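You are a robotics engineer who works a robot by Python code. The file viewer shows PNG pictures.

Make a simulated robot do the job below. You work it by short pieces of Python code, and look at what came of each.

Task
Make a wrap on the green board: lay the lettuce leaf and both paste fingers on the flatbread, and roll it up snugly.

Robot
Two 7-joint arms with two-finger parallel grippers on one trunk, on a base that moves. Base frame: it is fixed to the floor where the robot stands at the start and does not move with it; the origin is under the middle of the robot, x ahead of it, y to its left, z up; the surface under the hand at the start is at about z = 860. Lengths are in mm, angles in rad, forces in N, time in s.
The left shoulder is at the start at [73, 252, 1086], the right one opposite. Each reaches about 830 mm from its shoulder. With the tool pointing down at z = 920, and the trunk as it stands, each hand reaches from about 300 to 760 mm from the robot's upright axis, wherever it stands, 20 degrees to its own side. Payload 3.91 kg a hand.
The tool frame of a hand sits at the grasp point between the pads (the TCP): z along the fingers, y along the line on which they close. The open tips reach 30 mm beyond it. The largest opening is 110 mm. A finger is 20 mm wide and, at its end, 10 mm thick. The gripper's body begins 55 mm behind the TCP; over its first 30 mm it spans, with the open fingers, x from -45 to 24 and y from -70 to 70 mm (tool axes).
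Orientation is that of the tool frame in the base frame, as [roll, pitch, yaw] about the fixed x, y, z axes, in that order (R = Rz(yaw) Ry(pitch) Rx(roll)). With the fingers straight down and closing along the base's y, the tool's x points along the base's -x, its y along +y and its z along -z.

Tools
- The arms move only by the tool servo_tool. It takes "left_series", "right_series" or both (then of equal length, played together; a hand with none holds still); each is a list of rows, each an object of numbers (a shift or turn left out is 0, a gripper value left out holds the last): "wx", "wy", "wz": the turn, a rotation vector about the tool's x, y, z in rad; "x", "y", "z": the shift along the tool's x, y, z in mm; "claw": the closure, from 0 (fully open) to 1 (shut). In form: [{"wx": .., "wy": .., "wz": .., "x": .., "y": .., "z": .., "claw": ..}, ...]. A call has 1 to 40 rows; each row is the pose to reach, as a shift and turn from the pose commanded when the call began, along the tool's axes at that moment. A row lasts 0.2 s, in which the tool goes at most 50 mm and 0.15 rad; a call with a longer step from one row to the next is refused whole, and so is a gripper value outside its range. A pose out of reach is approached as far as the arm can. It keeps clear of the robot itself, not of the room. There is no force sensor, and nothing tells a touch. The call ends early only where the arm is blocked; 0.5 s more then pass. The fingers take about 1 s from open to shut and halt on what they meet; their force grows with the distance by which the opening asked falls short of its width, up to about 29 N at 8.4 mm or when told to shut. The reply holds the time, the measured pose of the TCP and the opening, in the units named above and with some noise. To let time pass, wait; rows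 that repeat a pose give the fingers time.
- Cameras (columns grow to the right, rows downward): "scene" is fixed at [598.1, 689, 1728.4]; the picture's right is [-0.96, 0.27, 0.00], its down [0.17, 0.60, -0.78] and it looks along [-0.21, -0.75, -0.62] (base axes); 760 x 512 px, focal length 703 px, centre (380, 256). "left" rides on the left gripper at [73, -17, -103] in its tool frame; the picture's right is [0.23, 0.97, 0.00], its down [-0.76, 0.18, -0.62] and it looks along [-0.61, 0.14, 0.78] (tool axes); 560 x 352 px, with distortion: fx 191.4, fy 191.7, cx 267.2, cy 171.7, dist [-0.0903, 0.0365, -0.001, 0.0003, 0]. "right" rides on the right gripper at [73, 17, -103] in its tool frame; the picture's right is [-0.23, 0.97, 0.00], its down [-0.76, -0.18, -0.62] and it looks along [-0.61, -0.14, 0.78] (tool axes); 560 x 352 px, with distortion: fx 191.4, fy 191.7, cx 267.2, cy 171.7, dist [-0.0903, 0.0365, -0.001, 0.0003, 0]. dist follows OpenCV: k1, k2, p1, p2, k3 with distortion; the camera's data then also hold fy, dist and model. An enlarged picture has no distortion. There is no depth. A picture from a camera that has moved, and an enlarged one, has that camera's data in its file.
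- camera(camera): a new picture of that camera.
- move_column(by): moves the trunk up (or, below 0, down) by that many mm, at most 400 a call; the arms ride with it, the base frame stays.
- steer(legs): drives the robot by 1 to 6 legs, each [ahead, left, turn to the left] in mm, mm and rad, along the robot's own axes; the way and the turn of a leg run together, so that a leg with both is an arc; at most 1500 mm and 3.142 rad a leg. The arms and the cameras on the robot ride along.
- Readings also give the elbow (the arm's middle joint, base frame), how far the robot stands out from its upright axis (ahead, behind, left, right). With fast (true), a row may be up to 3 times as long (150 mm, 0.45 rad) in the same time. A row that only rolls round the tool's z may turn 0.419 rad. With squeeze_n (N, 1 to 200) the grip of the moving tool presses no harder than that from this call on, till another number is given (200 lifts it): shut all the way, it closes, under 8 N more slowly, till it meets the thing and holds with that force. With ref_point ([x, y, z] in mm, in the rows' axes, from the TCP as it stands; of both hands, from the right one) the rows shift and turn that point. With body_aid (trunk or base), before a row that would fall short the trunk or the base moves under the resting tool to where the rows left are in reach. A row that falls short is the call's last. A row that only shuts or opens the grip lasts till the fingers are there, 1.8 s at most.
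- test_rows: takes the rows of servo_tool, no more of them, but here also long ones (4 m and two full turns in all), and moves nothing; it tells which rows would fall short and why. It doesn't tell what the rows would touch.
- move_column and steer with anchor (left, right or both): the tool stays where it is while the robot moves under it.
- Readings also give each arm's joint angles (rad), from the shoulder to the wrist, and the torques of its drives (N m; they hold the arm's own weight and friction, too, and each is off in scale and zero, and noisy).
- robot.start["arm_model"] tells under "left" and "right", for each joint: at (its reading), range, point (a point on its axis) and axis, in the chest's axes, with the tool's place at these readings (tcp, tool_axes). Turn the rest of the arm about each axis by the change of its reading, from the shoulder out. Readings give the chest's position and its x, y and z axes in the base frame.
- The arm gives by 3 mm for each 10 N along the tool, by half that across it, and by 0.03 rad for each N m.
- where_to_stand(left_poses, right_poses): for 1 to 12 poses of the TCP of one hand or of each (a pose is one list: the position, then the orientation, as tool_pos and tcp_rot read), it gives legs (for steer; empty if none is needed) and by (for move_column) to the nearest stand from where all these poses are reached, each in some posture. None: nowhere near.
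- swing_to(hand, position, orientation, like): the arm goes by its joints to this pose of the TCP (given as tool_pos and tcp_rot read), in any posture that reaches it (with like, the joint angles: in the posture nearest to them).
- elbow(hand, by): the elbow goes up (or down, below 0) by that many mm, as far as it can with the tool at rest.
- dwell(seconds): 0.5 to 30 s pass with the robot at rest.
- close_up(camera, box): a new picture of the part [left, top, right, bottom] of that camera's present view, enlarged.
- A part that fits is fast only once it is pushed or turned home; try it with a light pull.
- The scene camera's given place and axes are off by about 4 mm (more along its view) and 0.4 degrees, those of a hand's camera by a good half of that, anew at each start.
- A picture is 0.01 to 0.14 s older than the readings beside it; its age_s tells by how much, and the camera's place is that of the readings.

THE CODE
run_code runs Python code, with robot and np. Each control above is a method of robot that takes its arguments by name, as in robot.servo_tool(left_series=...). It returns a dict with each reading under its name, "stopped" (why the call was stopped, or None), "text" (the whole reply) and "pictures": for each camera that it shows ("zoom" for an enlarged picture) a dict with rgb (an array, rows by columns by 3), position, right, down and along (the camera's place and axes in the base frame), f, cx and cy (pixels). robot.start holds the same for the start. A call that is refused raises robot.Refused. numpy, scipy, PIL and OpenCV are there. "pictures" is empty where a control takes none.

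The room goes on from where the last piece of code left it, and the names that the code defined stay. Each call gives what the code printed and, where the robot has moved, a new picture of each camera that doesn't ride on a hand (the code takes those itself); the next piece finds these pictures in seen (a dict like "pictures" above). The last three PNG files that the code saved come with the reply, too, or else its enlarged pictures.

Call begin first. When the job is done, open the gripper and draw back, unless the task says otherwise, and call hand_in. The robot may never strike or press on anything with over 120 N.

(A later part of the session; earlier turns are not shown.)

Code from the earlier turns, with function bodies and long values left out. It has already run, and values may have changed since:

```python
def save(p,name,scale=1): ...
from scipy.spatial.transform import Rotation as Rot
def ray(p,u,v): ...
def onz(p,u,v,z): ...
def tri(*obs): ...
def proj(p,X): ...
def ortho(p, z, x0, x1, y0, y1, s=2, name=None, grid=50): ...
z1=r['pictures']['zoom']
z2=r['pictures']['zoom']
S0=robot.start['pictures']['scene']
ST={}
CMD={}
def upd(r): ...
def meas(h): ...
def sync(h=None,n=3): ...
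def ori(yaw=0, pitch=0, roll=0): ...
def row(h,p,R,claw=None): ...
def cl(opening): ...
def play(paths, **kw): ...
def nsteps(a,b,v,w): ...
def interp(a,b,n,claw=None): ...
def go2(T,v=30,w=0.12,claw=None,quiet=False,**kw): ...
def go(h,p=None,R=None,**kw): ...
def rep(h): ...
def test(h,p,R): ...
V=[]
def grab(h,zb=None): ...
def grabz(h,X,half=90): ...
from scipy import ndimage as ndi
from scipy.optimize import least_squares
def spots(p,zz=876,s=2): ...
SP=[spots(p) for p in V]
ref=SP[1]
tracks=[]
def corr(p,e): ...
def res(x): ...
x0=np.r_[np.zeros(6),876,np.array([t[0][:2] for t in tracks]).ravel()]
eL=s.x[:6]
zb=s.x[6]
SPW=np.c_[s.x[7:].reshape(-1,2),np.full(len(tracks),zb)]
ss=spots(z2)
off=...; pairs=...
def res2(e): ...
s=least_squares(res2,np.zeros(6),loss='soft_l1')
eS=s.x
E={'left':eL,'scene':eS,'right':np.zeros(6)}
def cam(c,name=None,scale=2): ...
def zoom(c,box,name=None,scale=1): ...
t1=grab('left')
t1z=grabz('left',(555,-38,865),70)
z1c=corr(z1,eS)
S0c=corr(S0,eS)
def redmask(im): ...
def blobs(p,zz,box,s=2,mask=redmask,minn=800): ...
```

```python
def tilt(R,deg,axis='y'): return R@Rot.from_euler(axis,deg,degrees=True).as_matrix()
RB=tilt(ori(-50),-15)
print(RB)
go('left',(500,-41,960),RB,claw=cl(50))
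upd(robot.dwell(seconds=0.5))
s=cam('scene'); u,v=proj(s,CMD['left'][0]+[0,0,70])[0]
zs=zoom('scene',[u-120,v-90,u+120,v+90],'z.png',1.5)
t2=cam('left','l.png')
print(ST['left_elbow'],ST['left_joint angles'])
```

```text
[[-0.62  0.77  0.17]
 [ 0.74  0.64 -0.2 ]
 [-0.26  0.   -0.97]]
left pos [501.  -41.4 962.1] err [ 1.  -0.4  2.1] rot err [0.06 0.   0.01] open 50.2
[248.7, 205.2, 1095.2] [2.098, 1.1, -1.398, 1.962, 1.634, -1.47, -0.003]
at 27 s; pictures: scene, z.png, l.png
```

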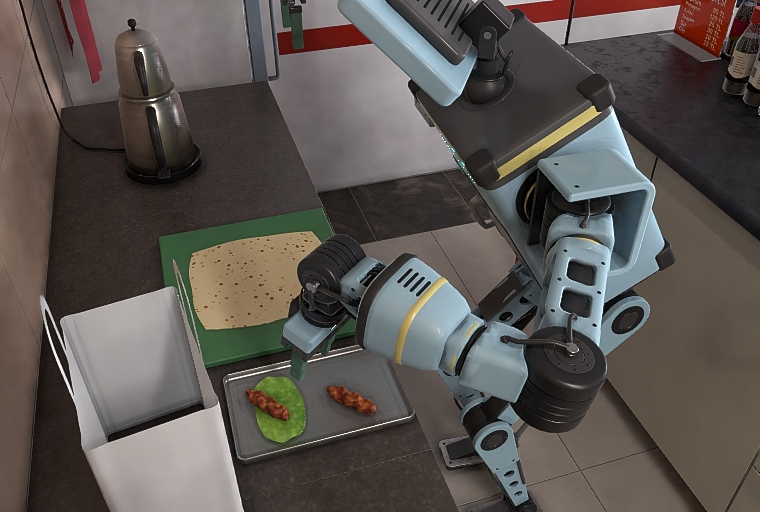

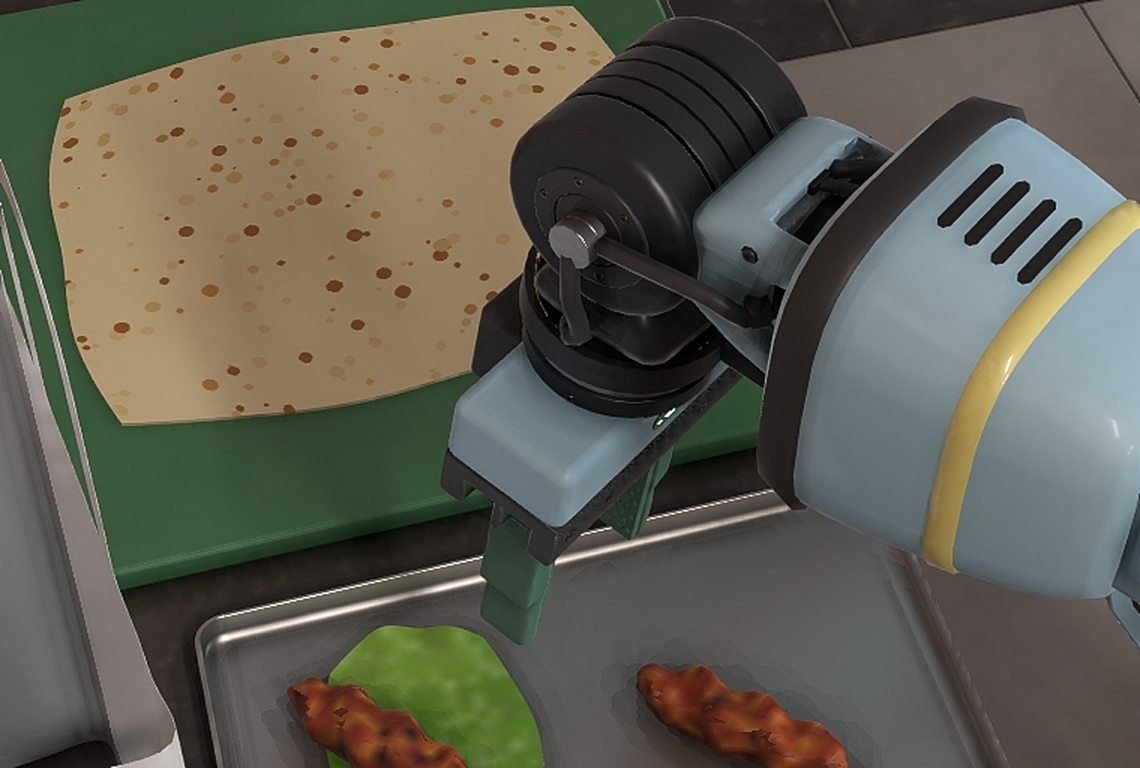

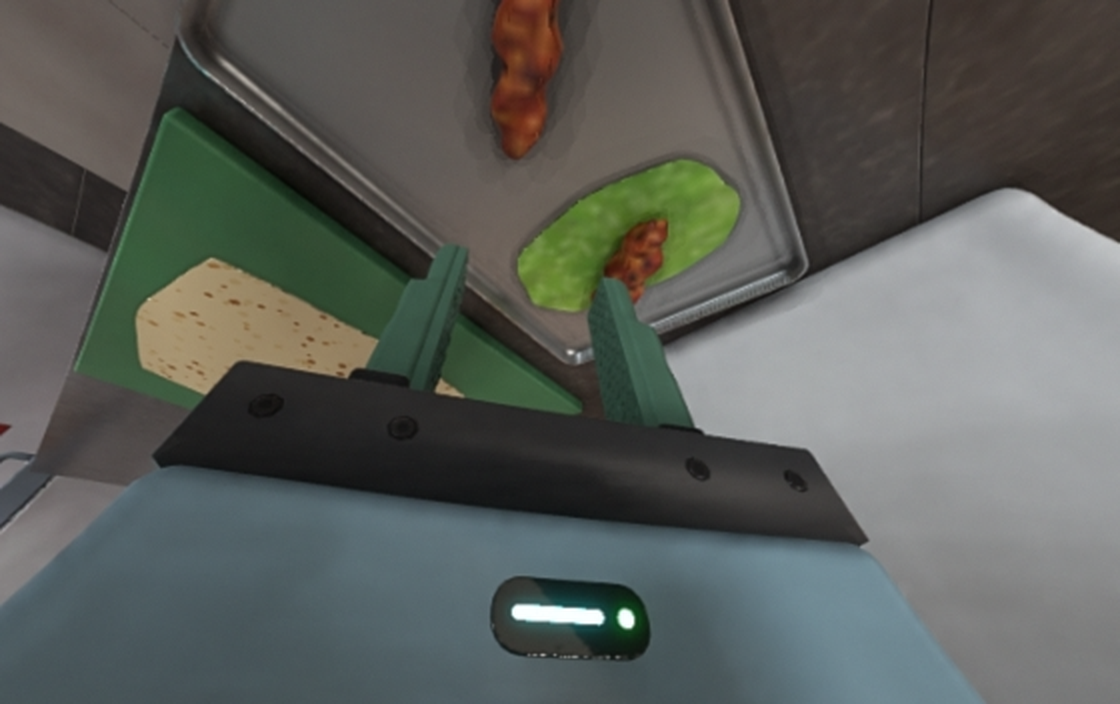

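```python
def tcp(tip,R): return np.array(tip,float)-30*R[:,2]
def gotip(h,tip,R=None,**kw):
    R=CMD[h][1] if R is None else R
    return go(h,tcp(tip,R),R,**kw)
def tipm(h):
    p,R=meas(h); return p+30*R[:,2]
def look(X,half=70,name='z.png',scale=1.4):
    u,v=proj(S0c,X)[0]; hh=half*512/760
    u=np.clip(u,half,760-half); v=np.clip(v,hh,512-hh)
    return zoom('scene',[u-half,v-hh,u+half,v+hh],name,scale)
def hz(h,name='l.png',half=110,X=None,scale=2):
    p=cam(h); u,v=proj(p,tipm(h) if X is None else X)[0]; hh=half*352/560
    u=np.clip(u,half,560-half); v=np.clip(v,hh,352-hh)
    return zoom(h,[u-half,v-hh,u+half,v+hh],name,scale)
gotip('left',(579.5,-41.5,905),RB,v=20)
upd(robot.dwell(seconds=0.5))
a=look((579,-41,885)); b=hz('left')
print(blobs(b,875,(540,640,-100,10)),tipm('left'))
```

```text
left pos [572.5 -35.7 935.5] err [-2.01 -0.15  1.52] rot err [0.22 0.07 0.14] open 50.2
[(array([578.03, -38.73]), np.float64(-50.7), np.float64(87.4), np.float64(26.2))] [577.57 -41.52 906.59]
at 29 s; pictures: scene, z.png, l.png
```

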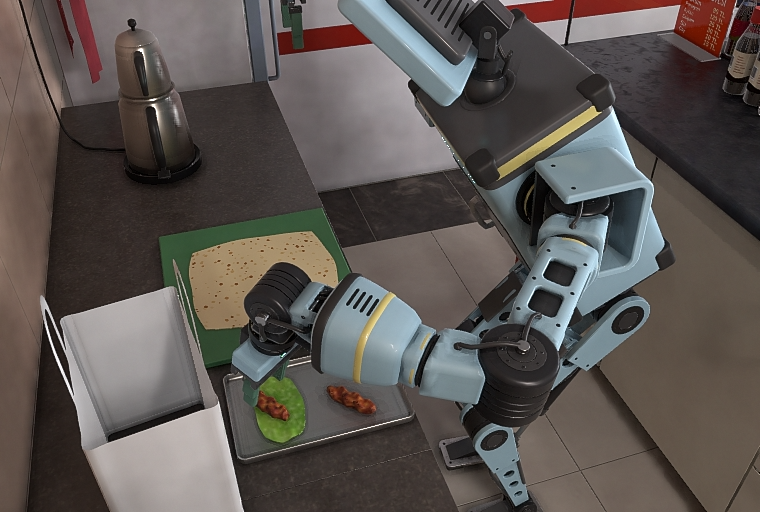

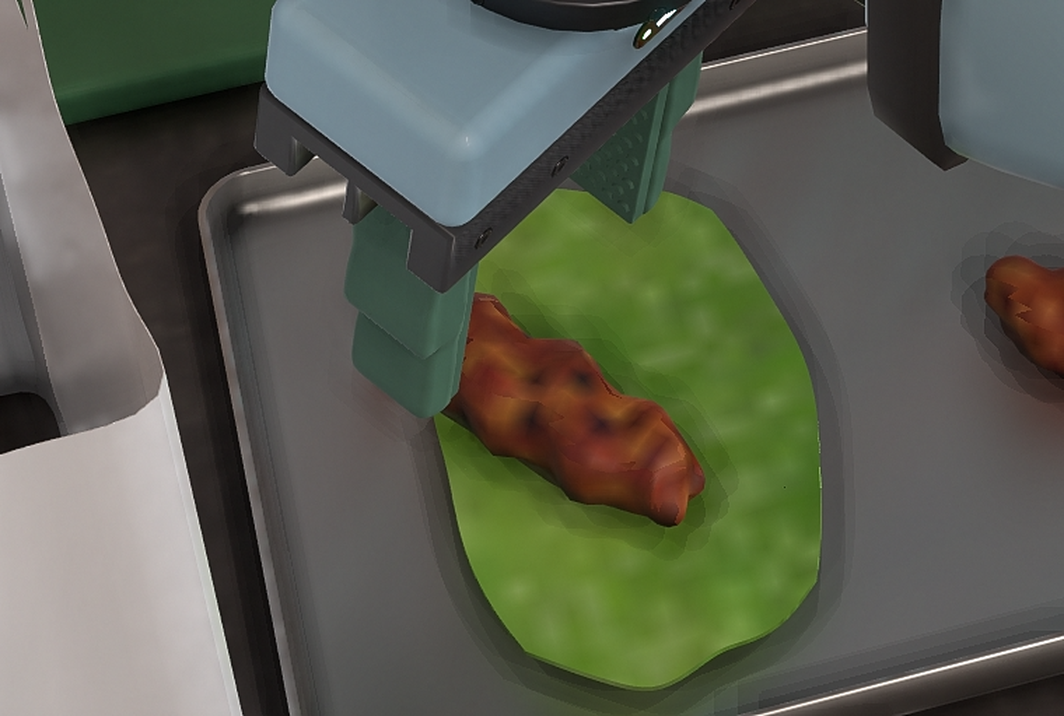

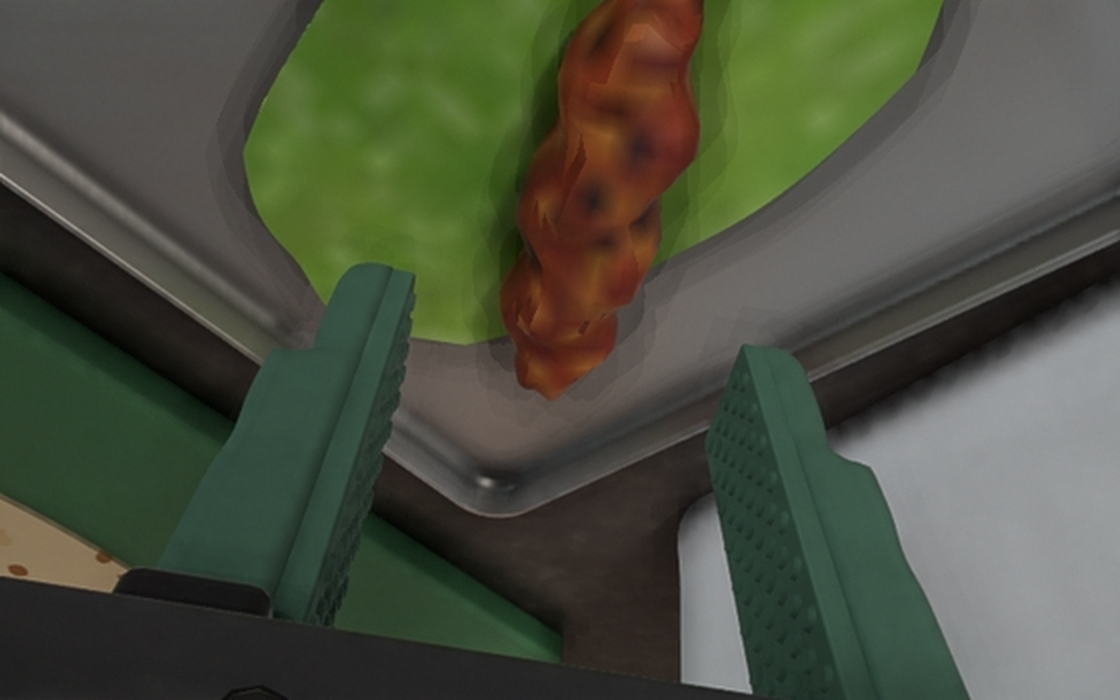

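```python
gotip('left',(581.5,-40.5,869.5),RB,v=10)
r=go('left',claw=1.0,squeeze_n=3)
upd(robot.dwell(seconds=1)); rep('left')
b=hz('left','l0.png')
gotip('left',(578,-40.5,905),RB,v=8)
upd(robot.dwell(seconds=0.5));rep('left')
a=look((579,-41,885)); b=hz('left')
```

```text
left pos [577.6 -34.1 900.1] err [1.09 0.45 1.62] rot err [0.22 0.07 0.14] open 50.2
left pos [577.3 -34.3 900.1] err [0.79 0.25 1.62] rot err [0.22 0.07 0.14] open 26.5
left pos [577.3 -34.3 900.1] err [0.79 0.25 1.62] rot err [0.22 0.07 0.14] open 26.5
left pos [574.3 -34.2 935.6] err [1.29 0.35 1.62] rot err [ 0.14 -0.    0.14] open 26.5
left pos [574.4 -34.1 935.3] err [1.39 0.45 1.32] rot err [0.22 0.07 0.14] open 26.5
at 35 s; pictures: scene, l0.png, z.png, l.png
```

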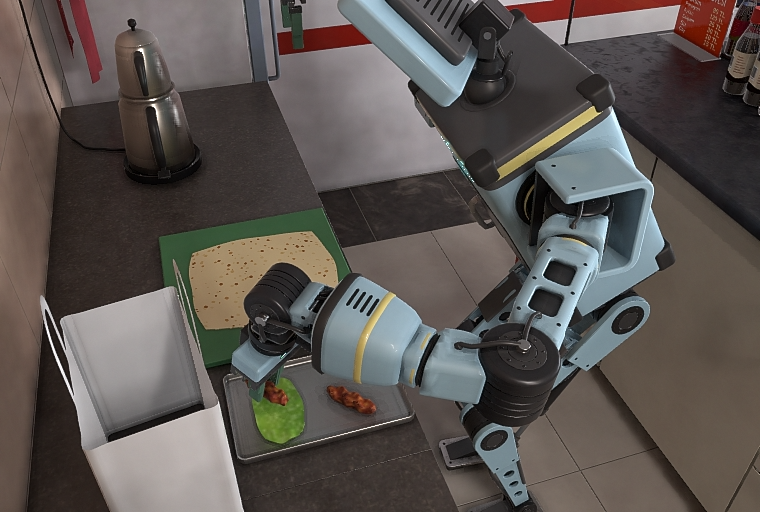

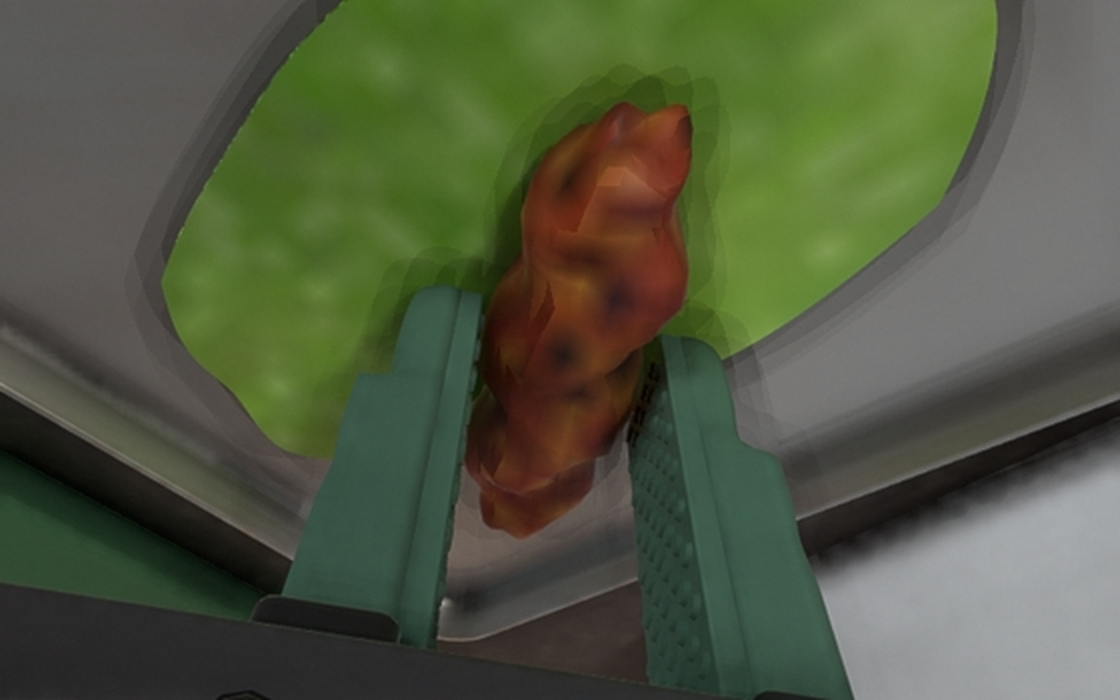

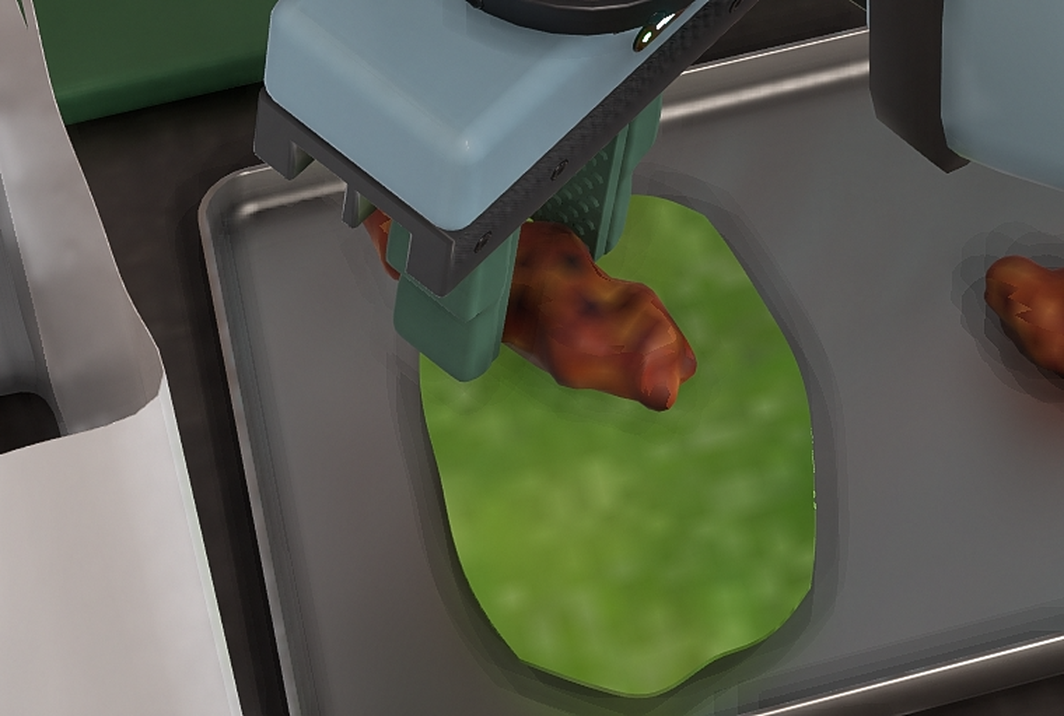

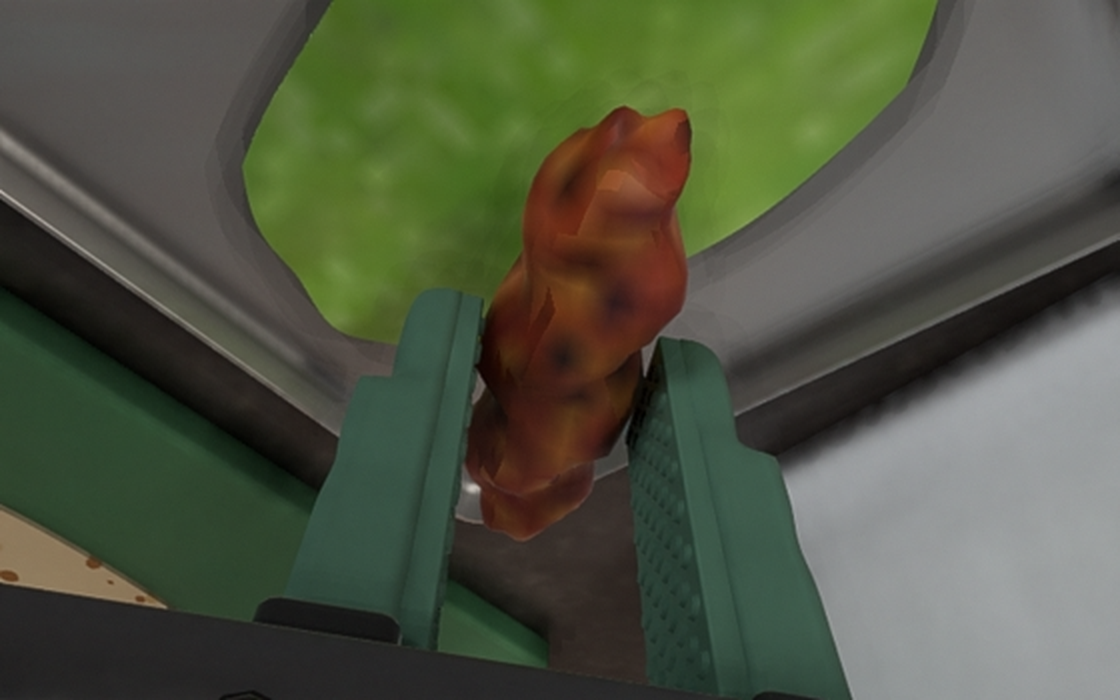

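```python
gotip('left',(560,-45,925),RB,v=15,quiet=True)
gotip('left',(424,-64,925),RB,v=20,quiet=True)
gotip('left',(424,-64,880),RB,v=12)
gotip('left',(424,-64,868.5),RB,v=4)
upd(robot.dwell(seconds=0.5));rep('left')
b=hz('left','l0.png')
go('left',claw=cl(42))
gotip('left',(424,-64,930),RB,v=12)
b=hz('left')
gotip('left',(480,-200,1000),ori(-90),v=30)
a=look((500,-41,865),110)
print(ST['left_elbow'],ST['left_joint angles'])
```

```text
left pos [418.8 -56.8 909.1] err [-0.21  1.25  0.12] rot err [ 0.01 -0.03  0.18] open 26.5
left pos [418.6 -58.5 898. ] err [-0.41 -0.45  0.52] rot err [ 0.17 -0.04  0.21] open 26.5
left pos [418.6 -58.1 898. ] err [-0.41 -0.05  0.52] rot err [ 0.17 -0.04  0.21] open 26.5
left pos [418.6 -58.  897.9] err [-0.41  0.05  0.42] rot err [ 0.17 -0.04  0.21] open 42.4
left pos [418.7 -58.2 958.8] err [-0.31 -0.15 -0.18] rot err [ 0.17 -0.04  0.21] open 42.4
left pos [ 481.1 -201.1 1029.9] err [ 1.1 -1.1 -0.1] rot err [ 0.23 -0.03 -0.22] open 42.4
[362.0, 75.7, 1148.2] [2.244, 0.56, -1.386, 1.803, 1.758, -1.799, -0.298]
at 44 s; pictures: scene, l0.png, l.png, z.png
```

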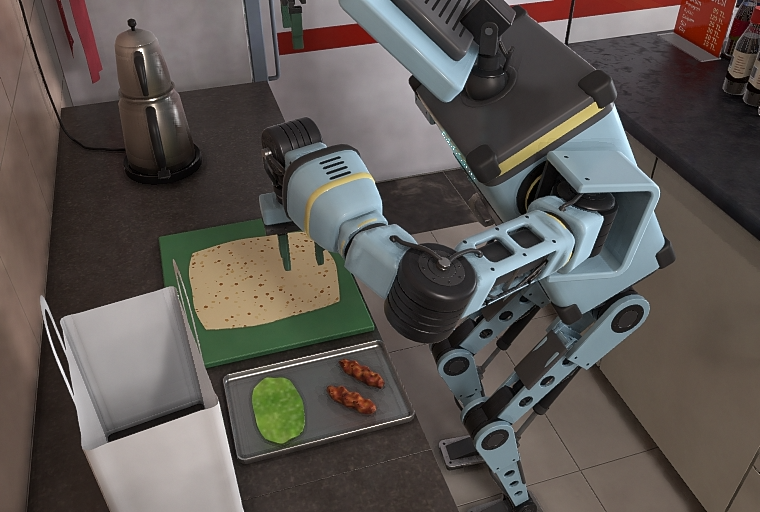

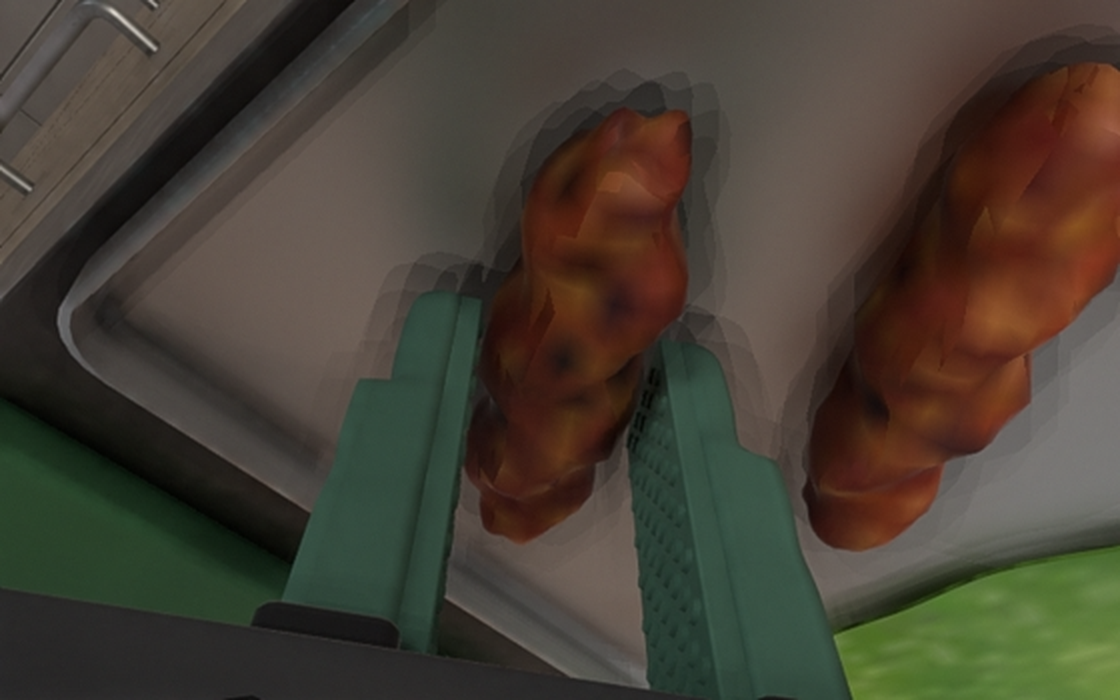

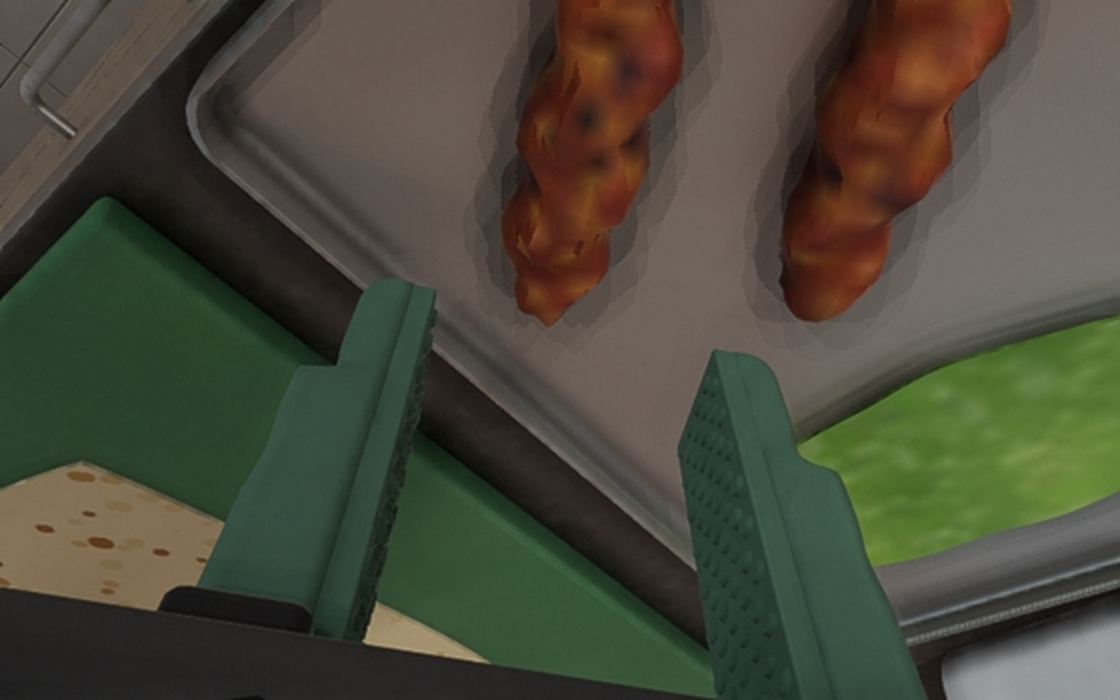

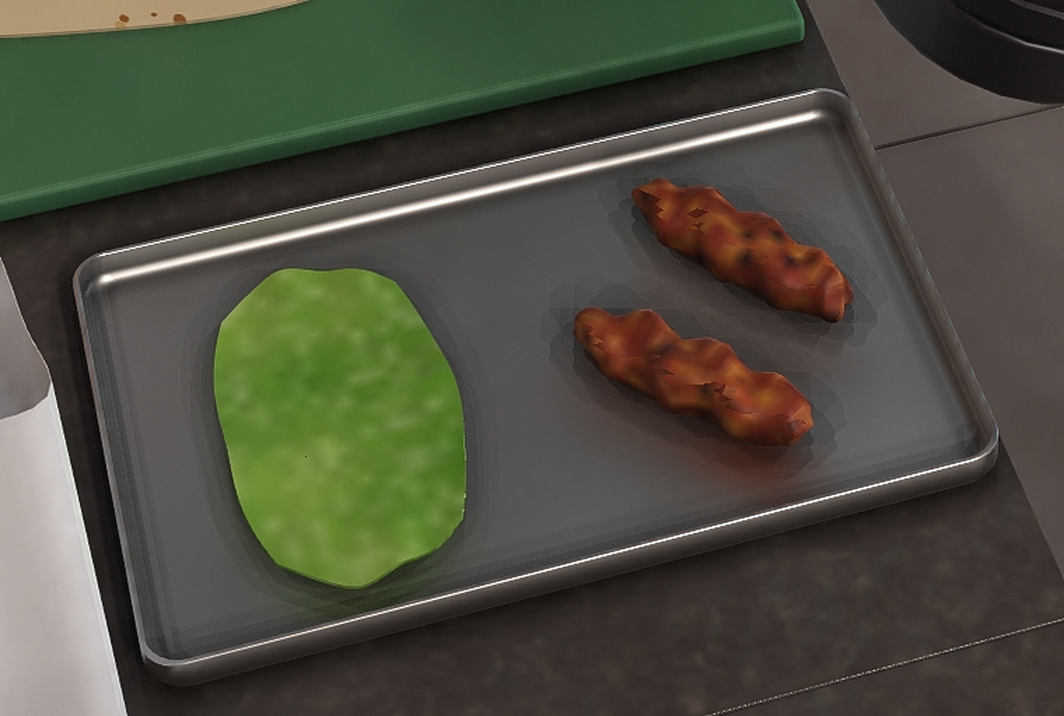

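```python
def greenmask(im):
    im=im.astype(float); return (im[...,1]>1.15*im[...,0])&(im[...,1]>1.9*im[...,2])&(im[...,1]>50)
print(blobs(a,865,(500,640,-120,50),mask=greenmask))
R90=ori(-90)
gotip('left',(520,-60,960),R90,claw=cl(96),v=25,quiet=True)
gotip('left',(564,-34,900),R90,v=15)
b=hz('left','l0.png',half=140)
print(blobs(b,865,(500,640,-120,50),mask=greenmask))
gotip('left',(564,-34,870),R90,v=8)
def probe(h,z0,z1,step=1):
    t=CMD[h][0]+30*CMD[h][1][:,2]; base=None
    for zz in np.arange(z0,z1-0.01,-step):
        gotip(h,(t[0],t[1],zz),quiet=True)
        m=tipm(h); tq=np.array(ST[h+'_joint torques'])
        print(zz,m,round(m[2]-zz,1),tq)
        if base is None: base=m[2]-zz
        if m[2]-zz-base>1.6: break
probe('left',869,858)
b=hz('left','l.png',half=140); a=look((564,-34,875))
```

```text
[(array([564.97, -35.67]), np.float64(-88.7), np.float64(134.0), np.float64(75.3))]
left pos [563.5 -33.  929.6] err [-0.5  1.  -0.4] rot err [0.17 0.03 0.07] open 95.9
[(array([561.98, -34.61]), np.float64(-88.8), np.float64(131.9), np.float64(76.0))]
left pos [565.5 -33.8 899.9] err [ 1.5  0.2 -0.1] rot err [0.23 0.03 0.07] open 95.9
869.0 [565.62 -33.91 870.3 ] 1.3 [16.94  0.45  9.77  0.92 -0.15  0.04  0.05]
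868.0 [564.32 -34.58 869.1 ] 1.1 [17.19 -0.87  9.56 -0.09 -0.11 -0.05  0.11]
867.0 [564.62 -34.11 866.7 ] -0.3 [17.52 -0.16  9.35  0.42 -0.06 -0.07  0.14]
866.0 [564.62 -34.11 866.7 ] 0.7 [17.82 -0.28  9.88  0.58 -0.05 -0.17  0.06]
865.0 [564.42 -34.21 865.7 ] 0.7 [17.11 -0.63  9.25  0.31 -0.12 -0.03  0.02]
864.0 [564.42 -34.31 865.7 ] 1.7 [17.46 -0.41  9.63  0.99 -0.03 -0.2   0.08]
863.0 [564.82 -35.41 865.5 ] 2.5 [17.68 -0.36  9.39  0.76 -0.14  0.01  0.05]
862.0 [563.52 -33.31 863.8 ] 1.8 [17.24 -0.68  8.98  0.36  0.   -0.25  0.11]
861.0 [563.52 -33.31 863.8 ] 2.8 [16.15 -0.44  9.06  0.09 -0.1  -0.02  0.04]
860.0 [563.48 -33.31 863.7 ] 3.7 [14.97 -0.46  8.32  0.09 -0.07  0.05  0.07]
at 52 s; pictures: scene, l0.png, l.png, z.png
```

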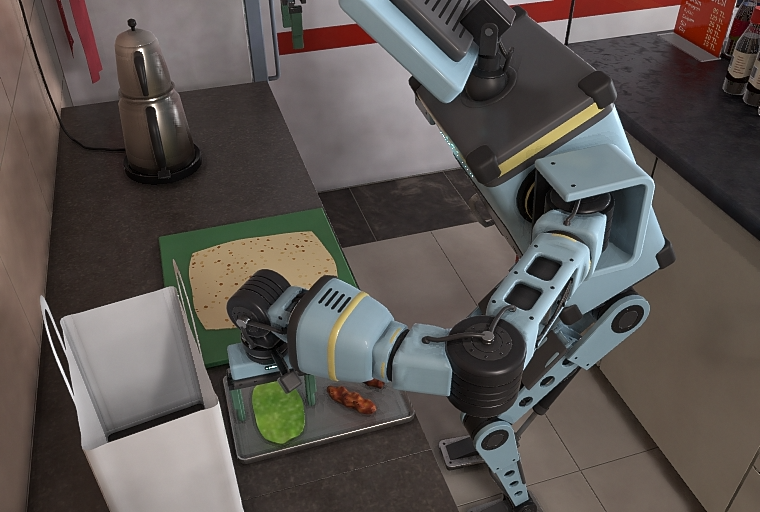

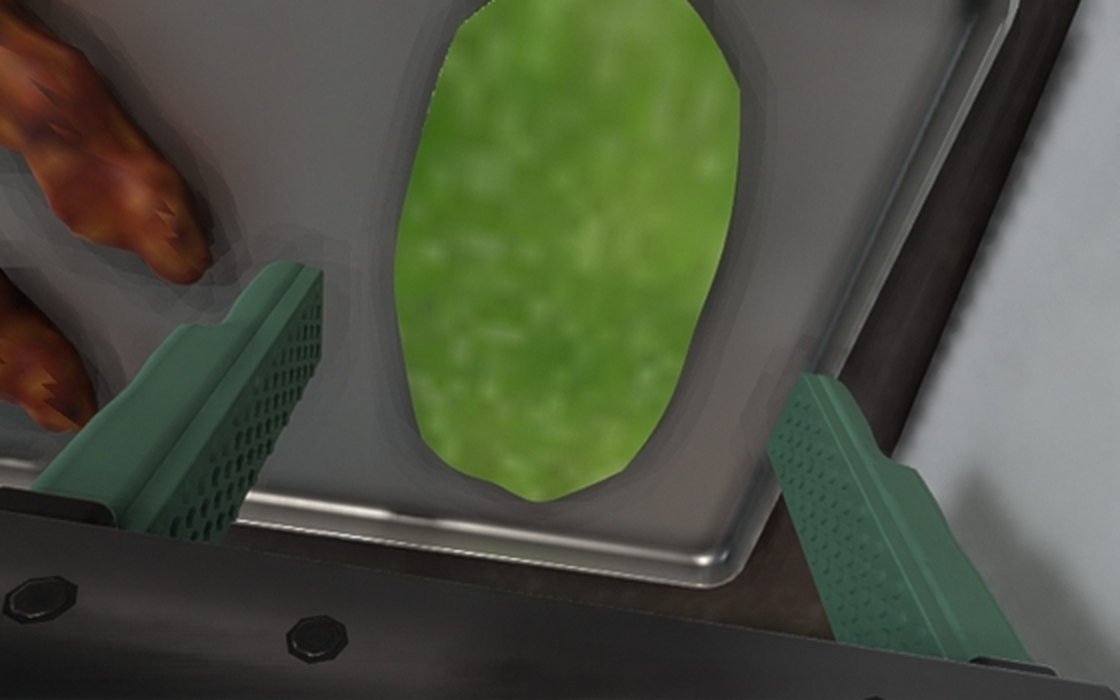

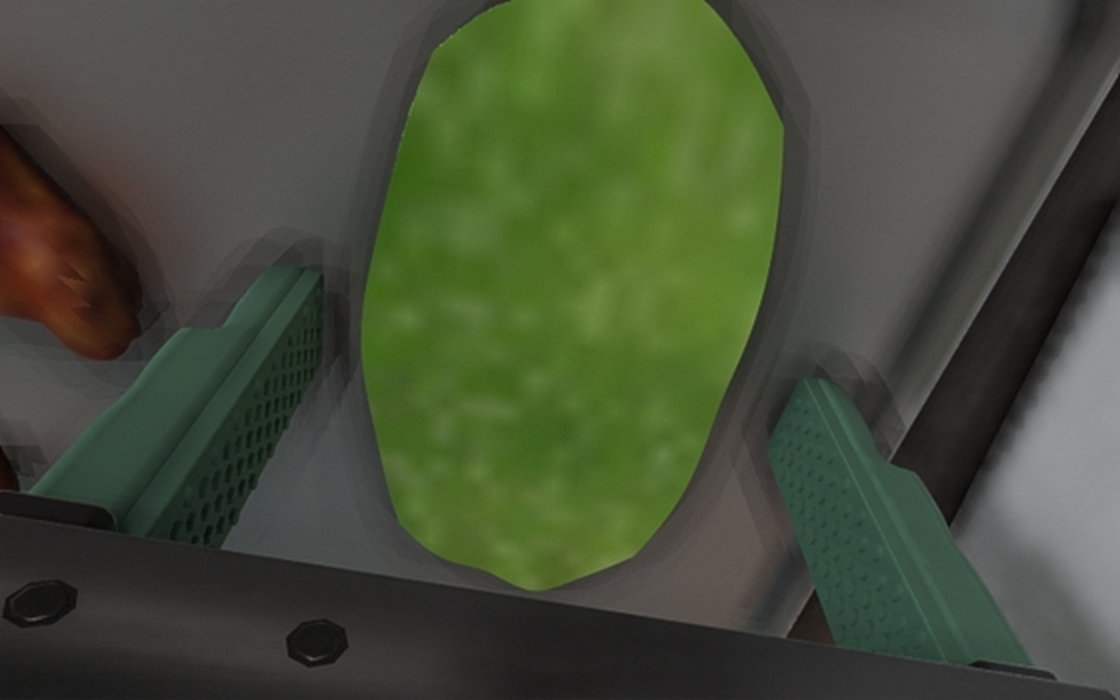

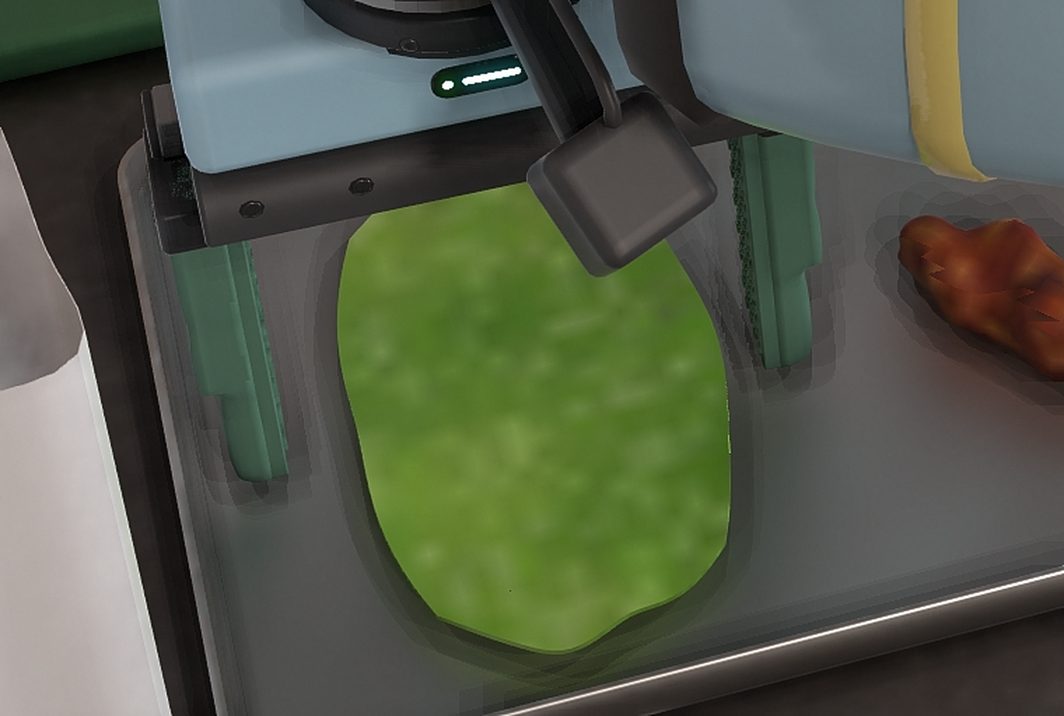

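```python
gotip('left',(564,-34,863.0))
def grip(h,o,steps=1,**kw):
    hs=[h] if isinstance(h,str) else h
    P={}
    for k in hs:
        o0=ST[k+'_opening']; P[k]=[(CMD[k][0],CMD[k][1],cl(o0+(o-o0)*(i+1)/steps)) for i in range(steps)]
    play(P,**kw)
    for k in hs: rep(k)
grip('left',60,4,squeeze_n=6)
b=hz('left','l0.png',half=140)
grip('left',45,3)
b=hz('left','l.png',half=140); a=look((564,-34,875))
```

```text
left pos [564.8 -32.9 893.2] err [0.8 1.1 0.2] rot err [0.17 0.03 0.07] open 96.0
left pos [564.7 -32.6 893.3] err [0.7 1.4 0.3] rot err [0.17 0.03 0.18] open 58.2
left pos [564.7 -32.6 893.3] err [0.7 1.4 0.3] rot err [0.17 0.03 0.18] open 43.3
at 59 s; pictures: scene, l0.png, l.png, z.png
```

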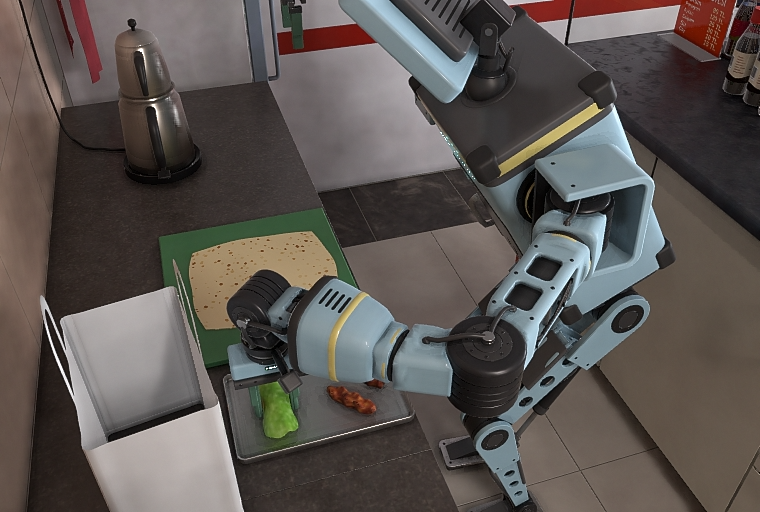

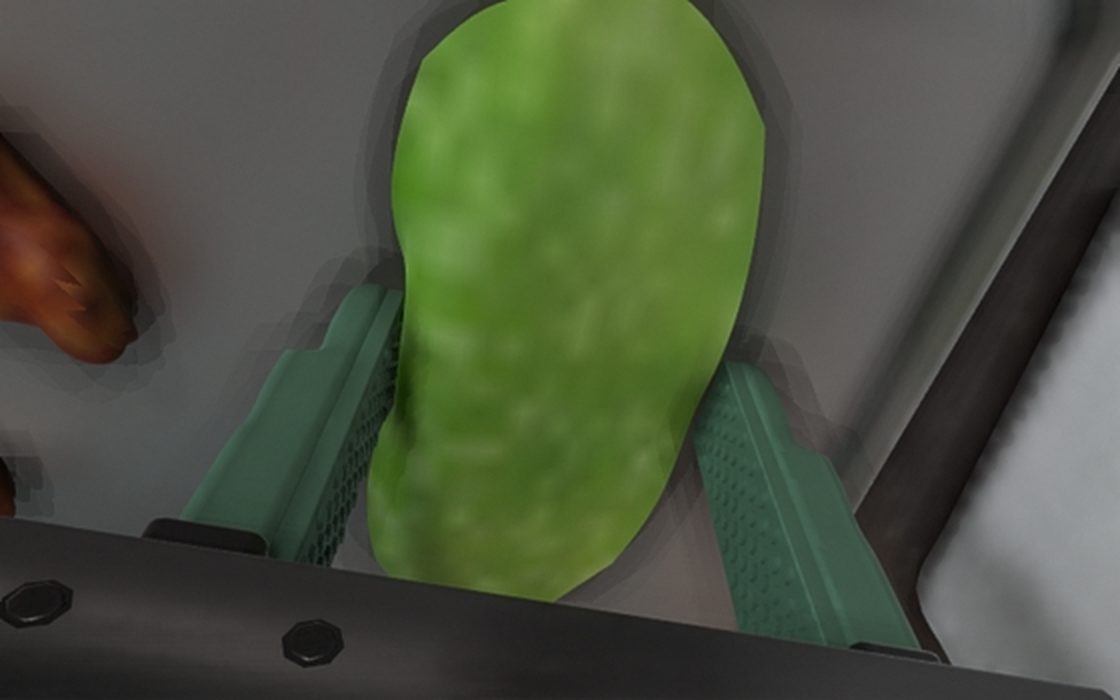

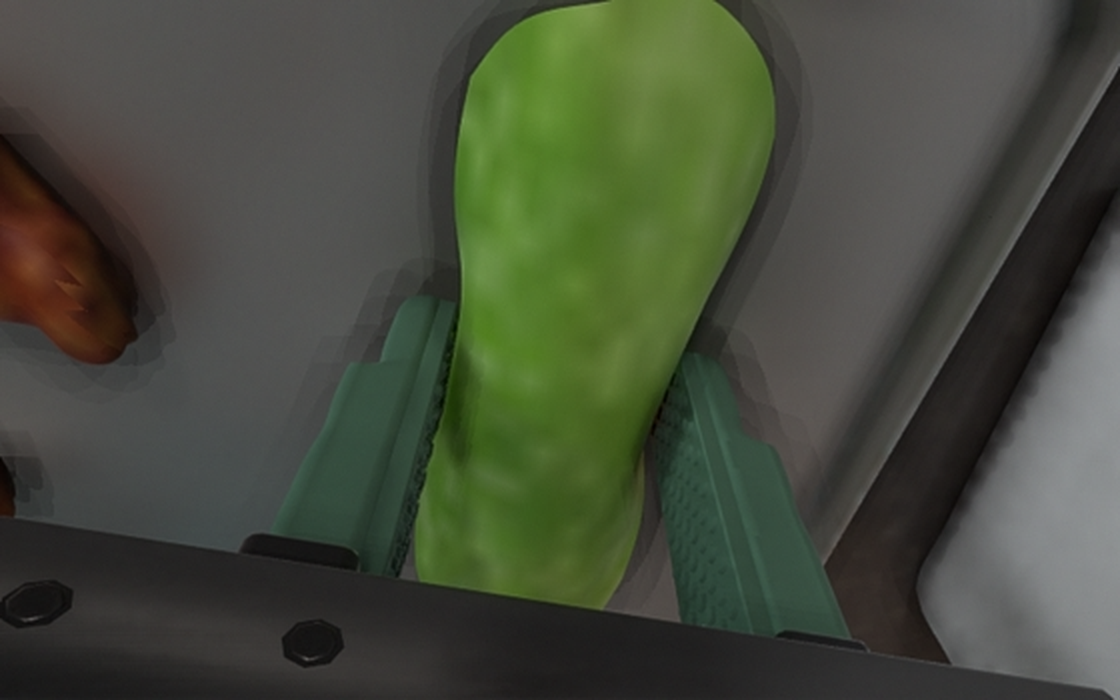

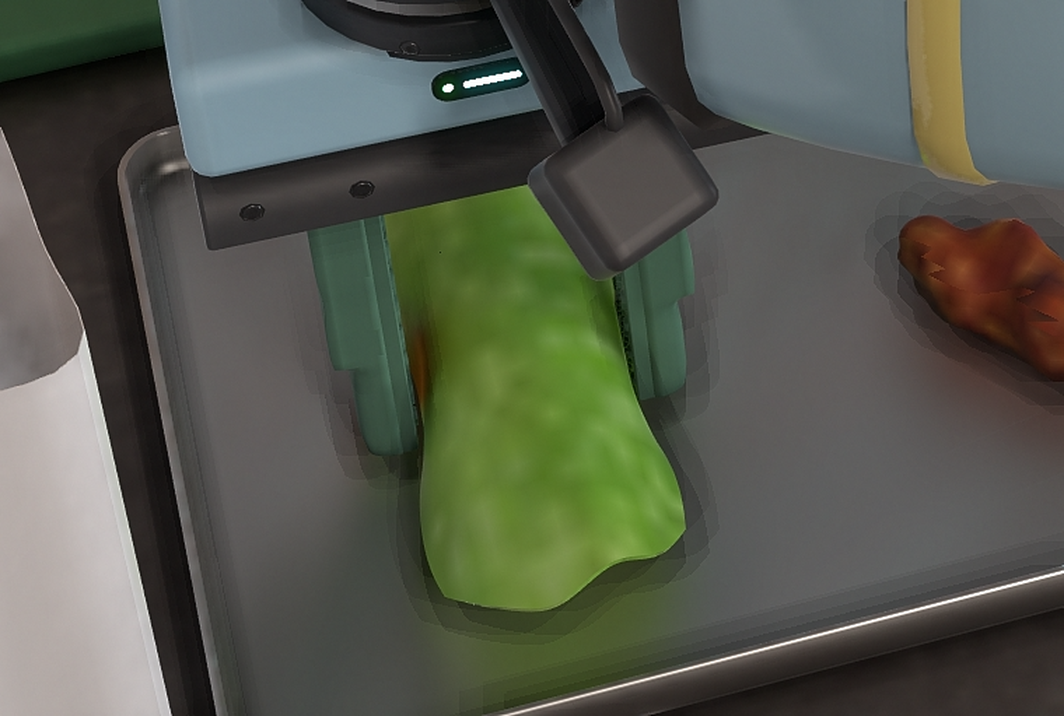

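```python
grip('left',32,3)
gotip('left',(564,-34,885),v=5)
upd(robot.dwell(seconds=1))
b=hz('left','l.png',half=140); a=look((564,-34,875))
```

```text
left pos [564.7 -32.6 893.3] err [0.7 1.4 0.3] rot err [0.17 0.03 0.18] open 29.5
left pos [564.9 -32.8 916.2] err [0.9 1.2 1.2] rot err [0.17 0.03 0.18] open 32.4
at 63 s; pictures: scene, l.png, z.png
```

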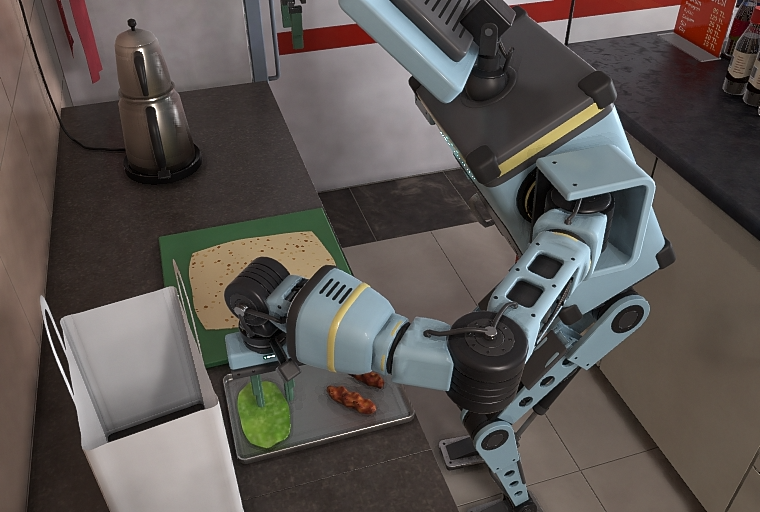

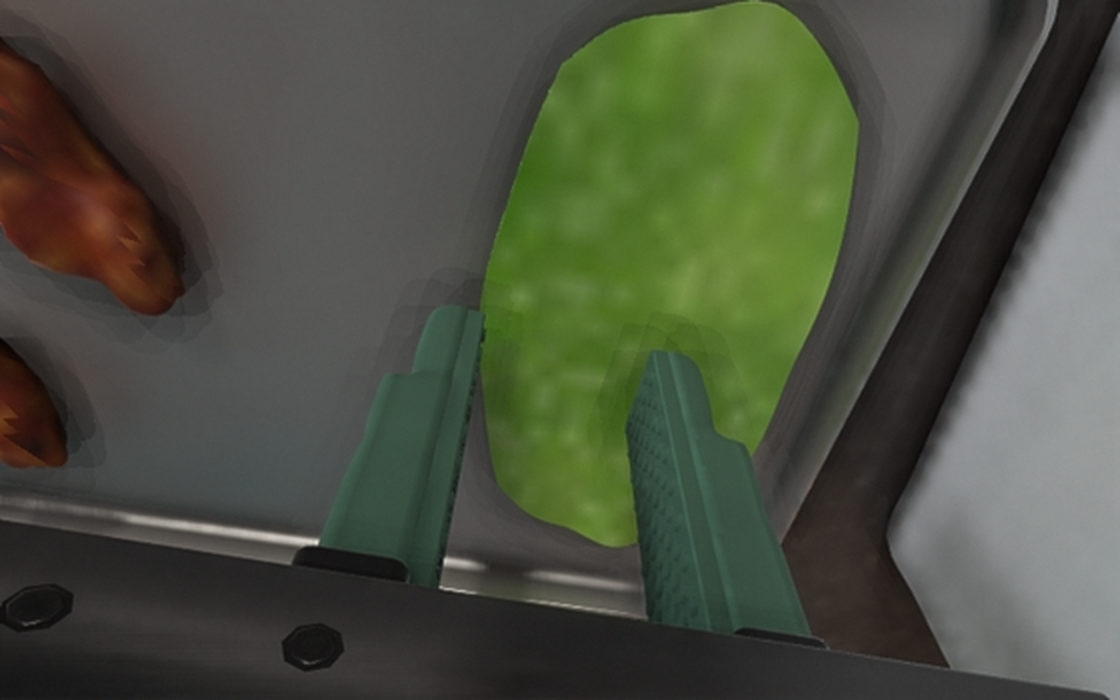

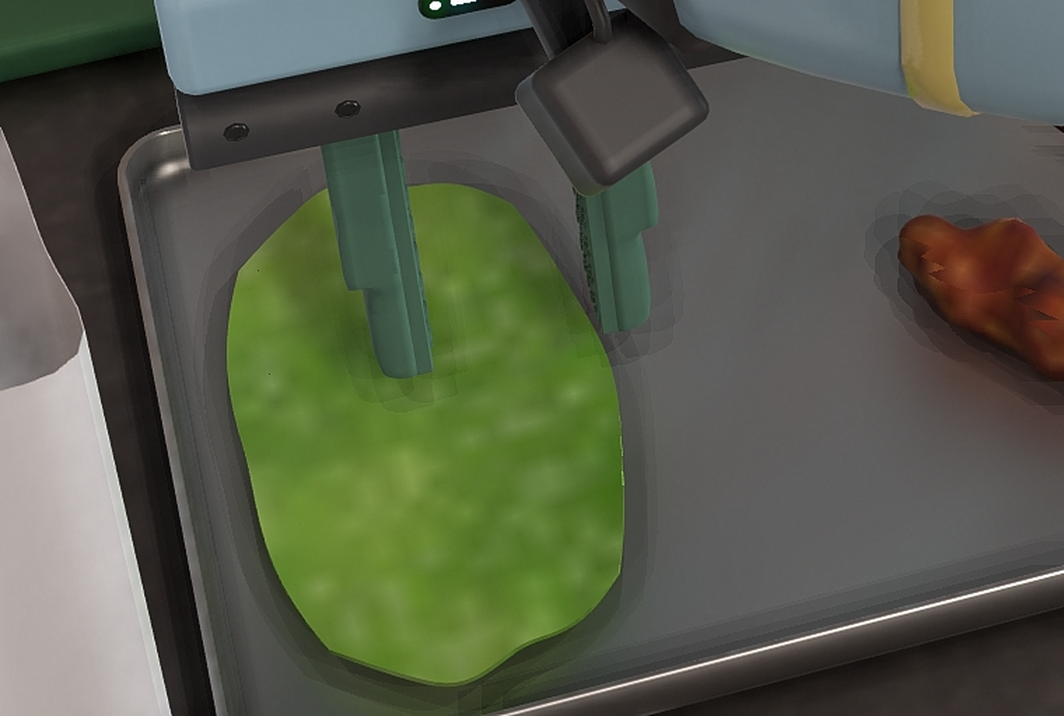

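```python
print(blobs(a,866,(500,650,-120,50),mask=greenmask),blobs(b,866,(500,650,-120,50),mask=greenmask))
gotip('left',(585,-32,875),v=8,claw=cl(20))
gotip('left',(585,-32,864),v=3)
gotip('left',(558,-34,864),v=4)
b=hz('left','l0.png',half=140)
gotip('left',(558,-34,895),v=8)
grip('left',94)
b=hz('left','l.png',half=140); a=look((564,-34,875))
print(blobs(a,866,(500,650,-120,50),mask=greenmask),blobs(b,866,(500,650,-120,50),mask=greenmask))
```

```text
[(array([587.22, -28.93]), np.float64(-87.4), np.float64(133.3), np.float64(75.2))] [(array([582.25, -26.64]), np.float64(-96.2), np.float64(132.3), np.float64(79.3))]
left pos [586.1 -32.4 905.1] err [ 1.1 -0.4  0.1] rot err [-0.    0.03  0.07] open 20.5
left pos [586.3 -30.8 894.7] err [1.3 1.2 0.7] rot err [-0.    0.03  0.07] open 20.5
left pos [557.7 -33.3 895. ] err [-0.3  0.7  1. ] rot err [ 0.   -0.03  0.07] open 20.5
left pos [558.7 -33.4 926.8] err [0.7 0.6 1.8] rot err [-0.    0.03  0.07] open 20.5
left pos [558.8 -33.3 926.9] err [0.8 0.7 1.9] rot err [-0.    0.03  0.07] open 94.4
[(array([560.23, -35.03]), np.float64(-87.5), np.float64(134.1), np.float64(75.1))] [(array([558.52, -33.68]), np.float64(-87.7), np.float64(130.3), np.float64(75.0))]
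at 69 s; pictures: scene, l0.png, l.png, z.png
```

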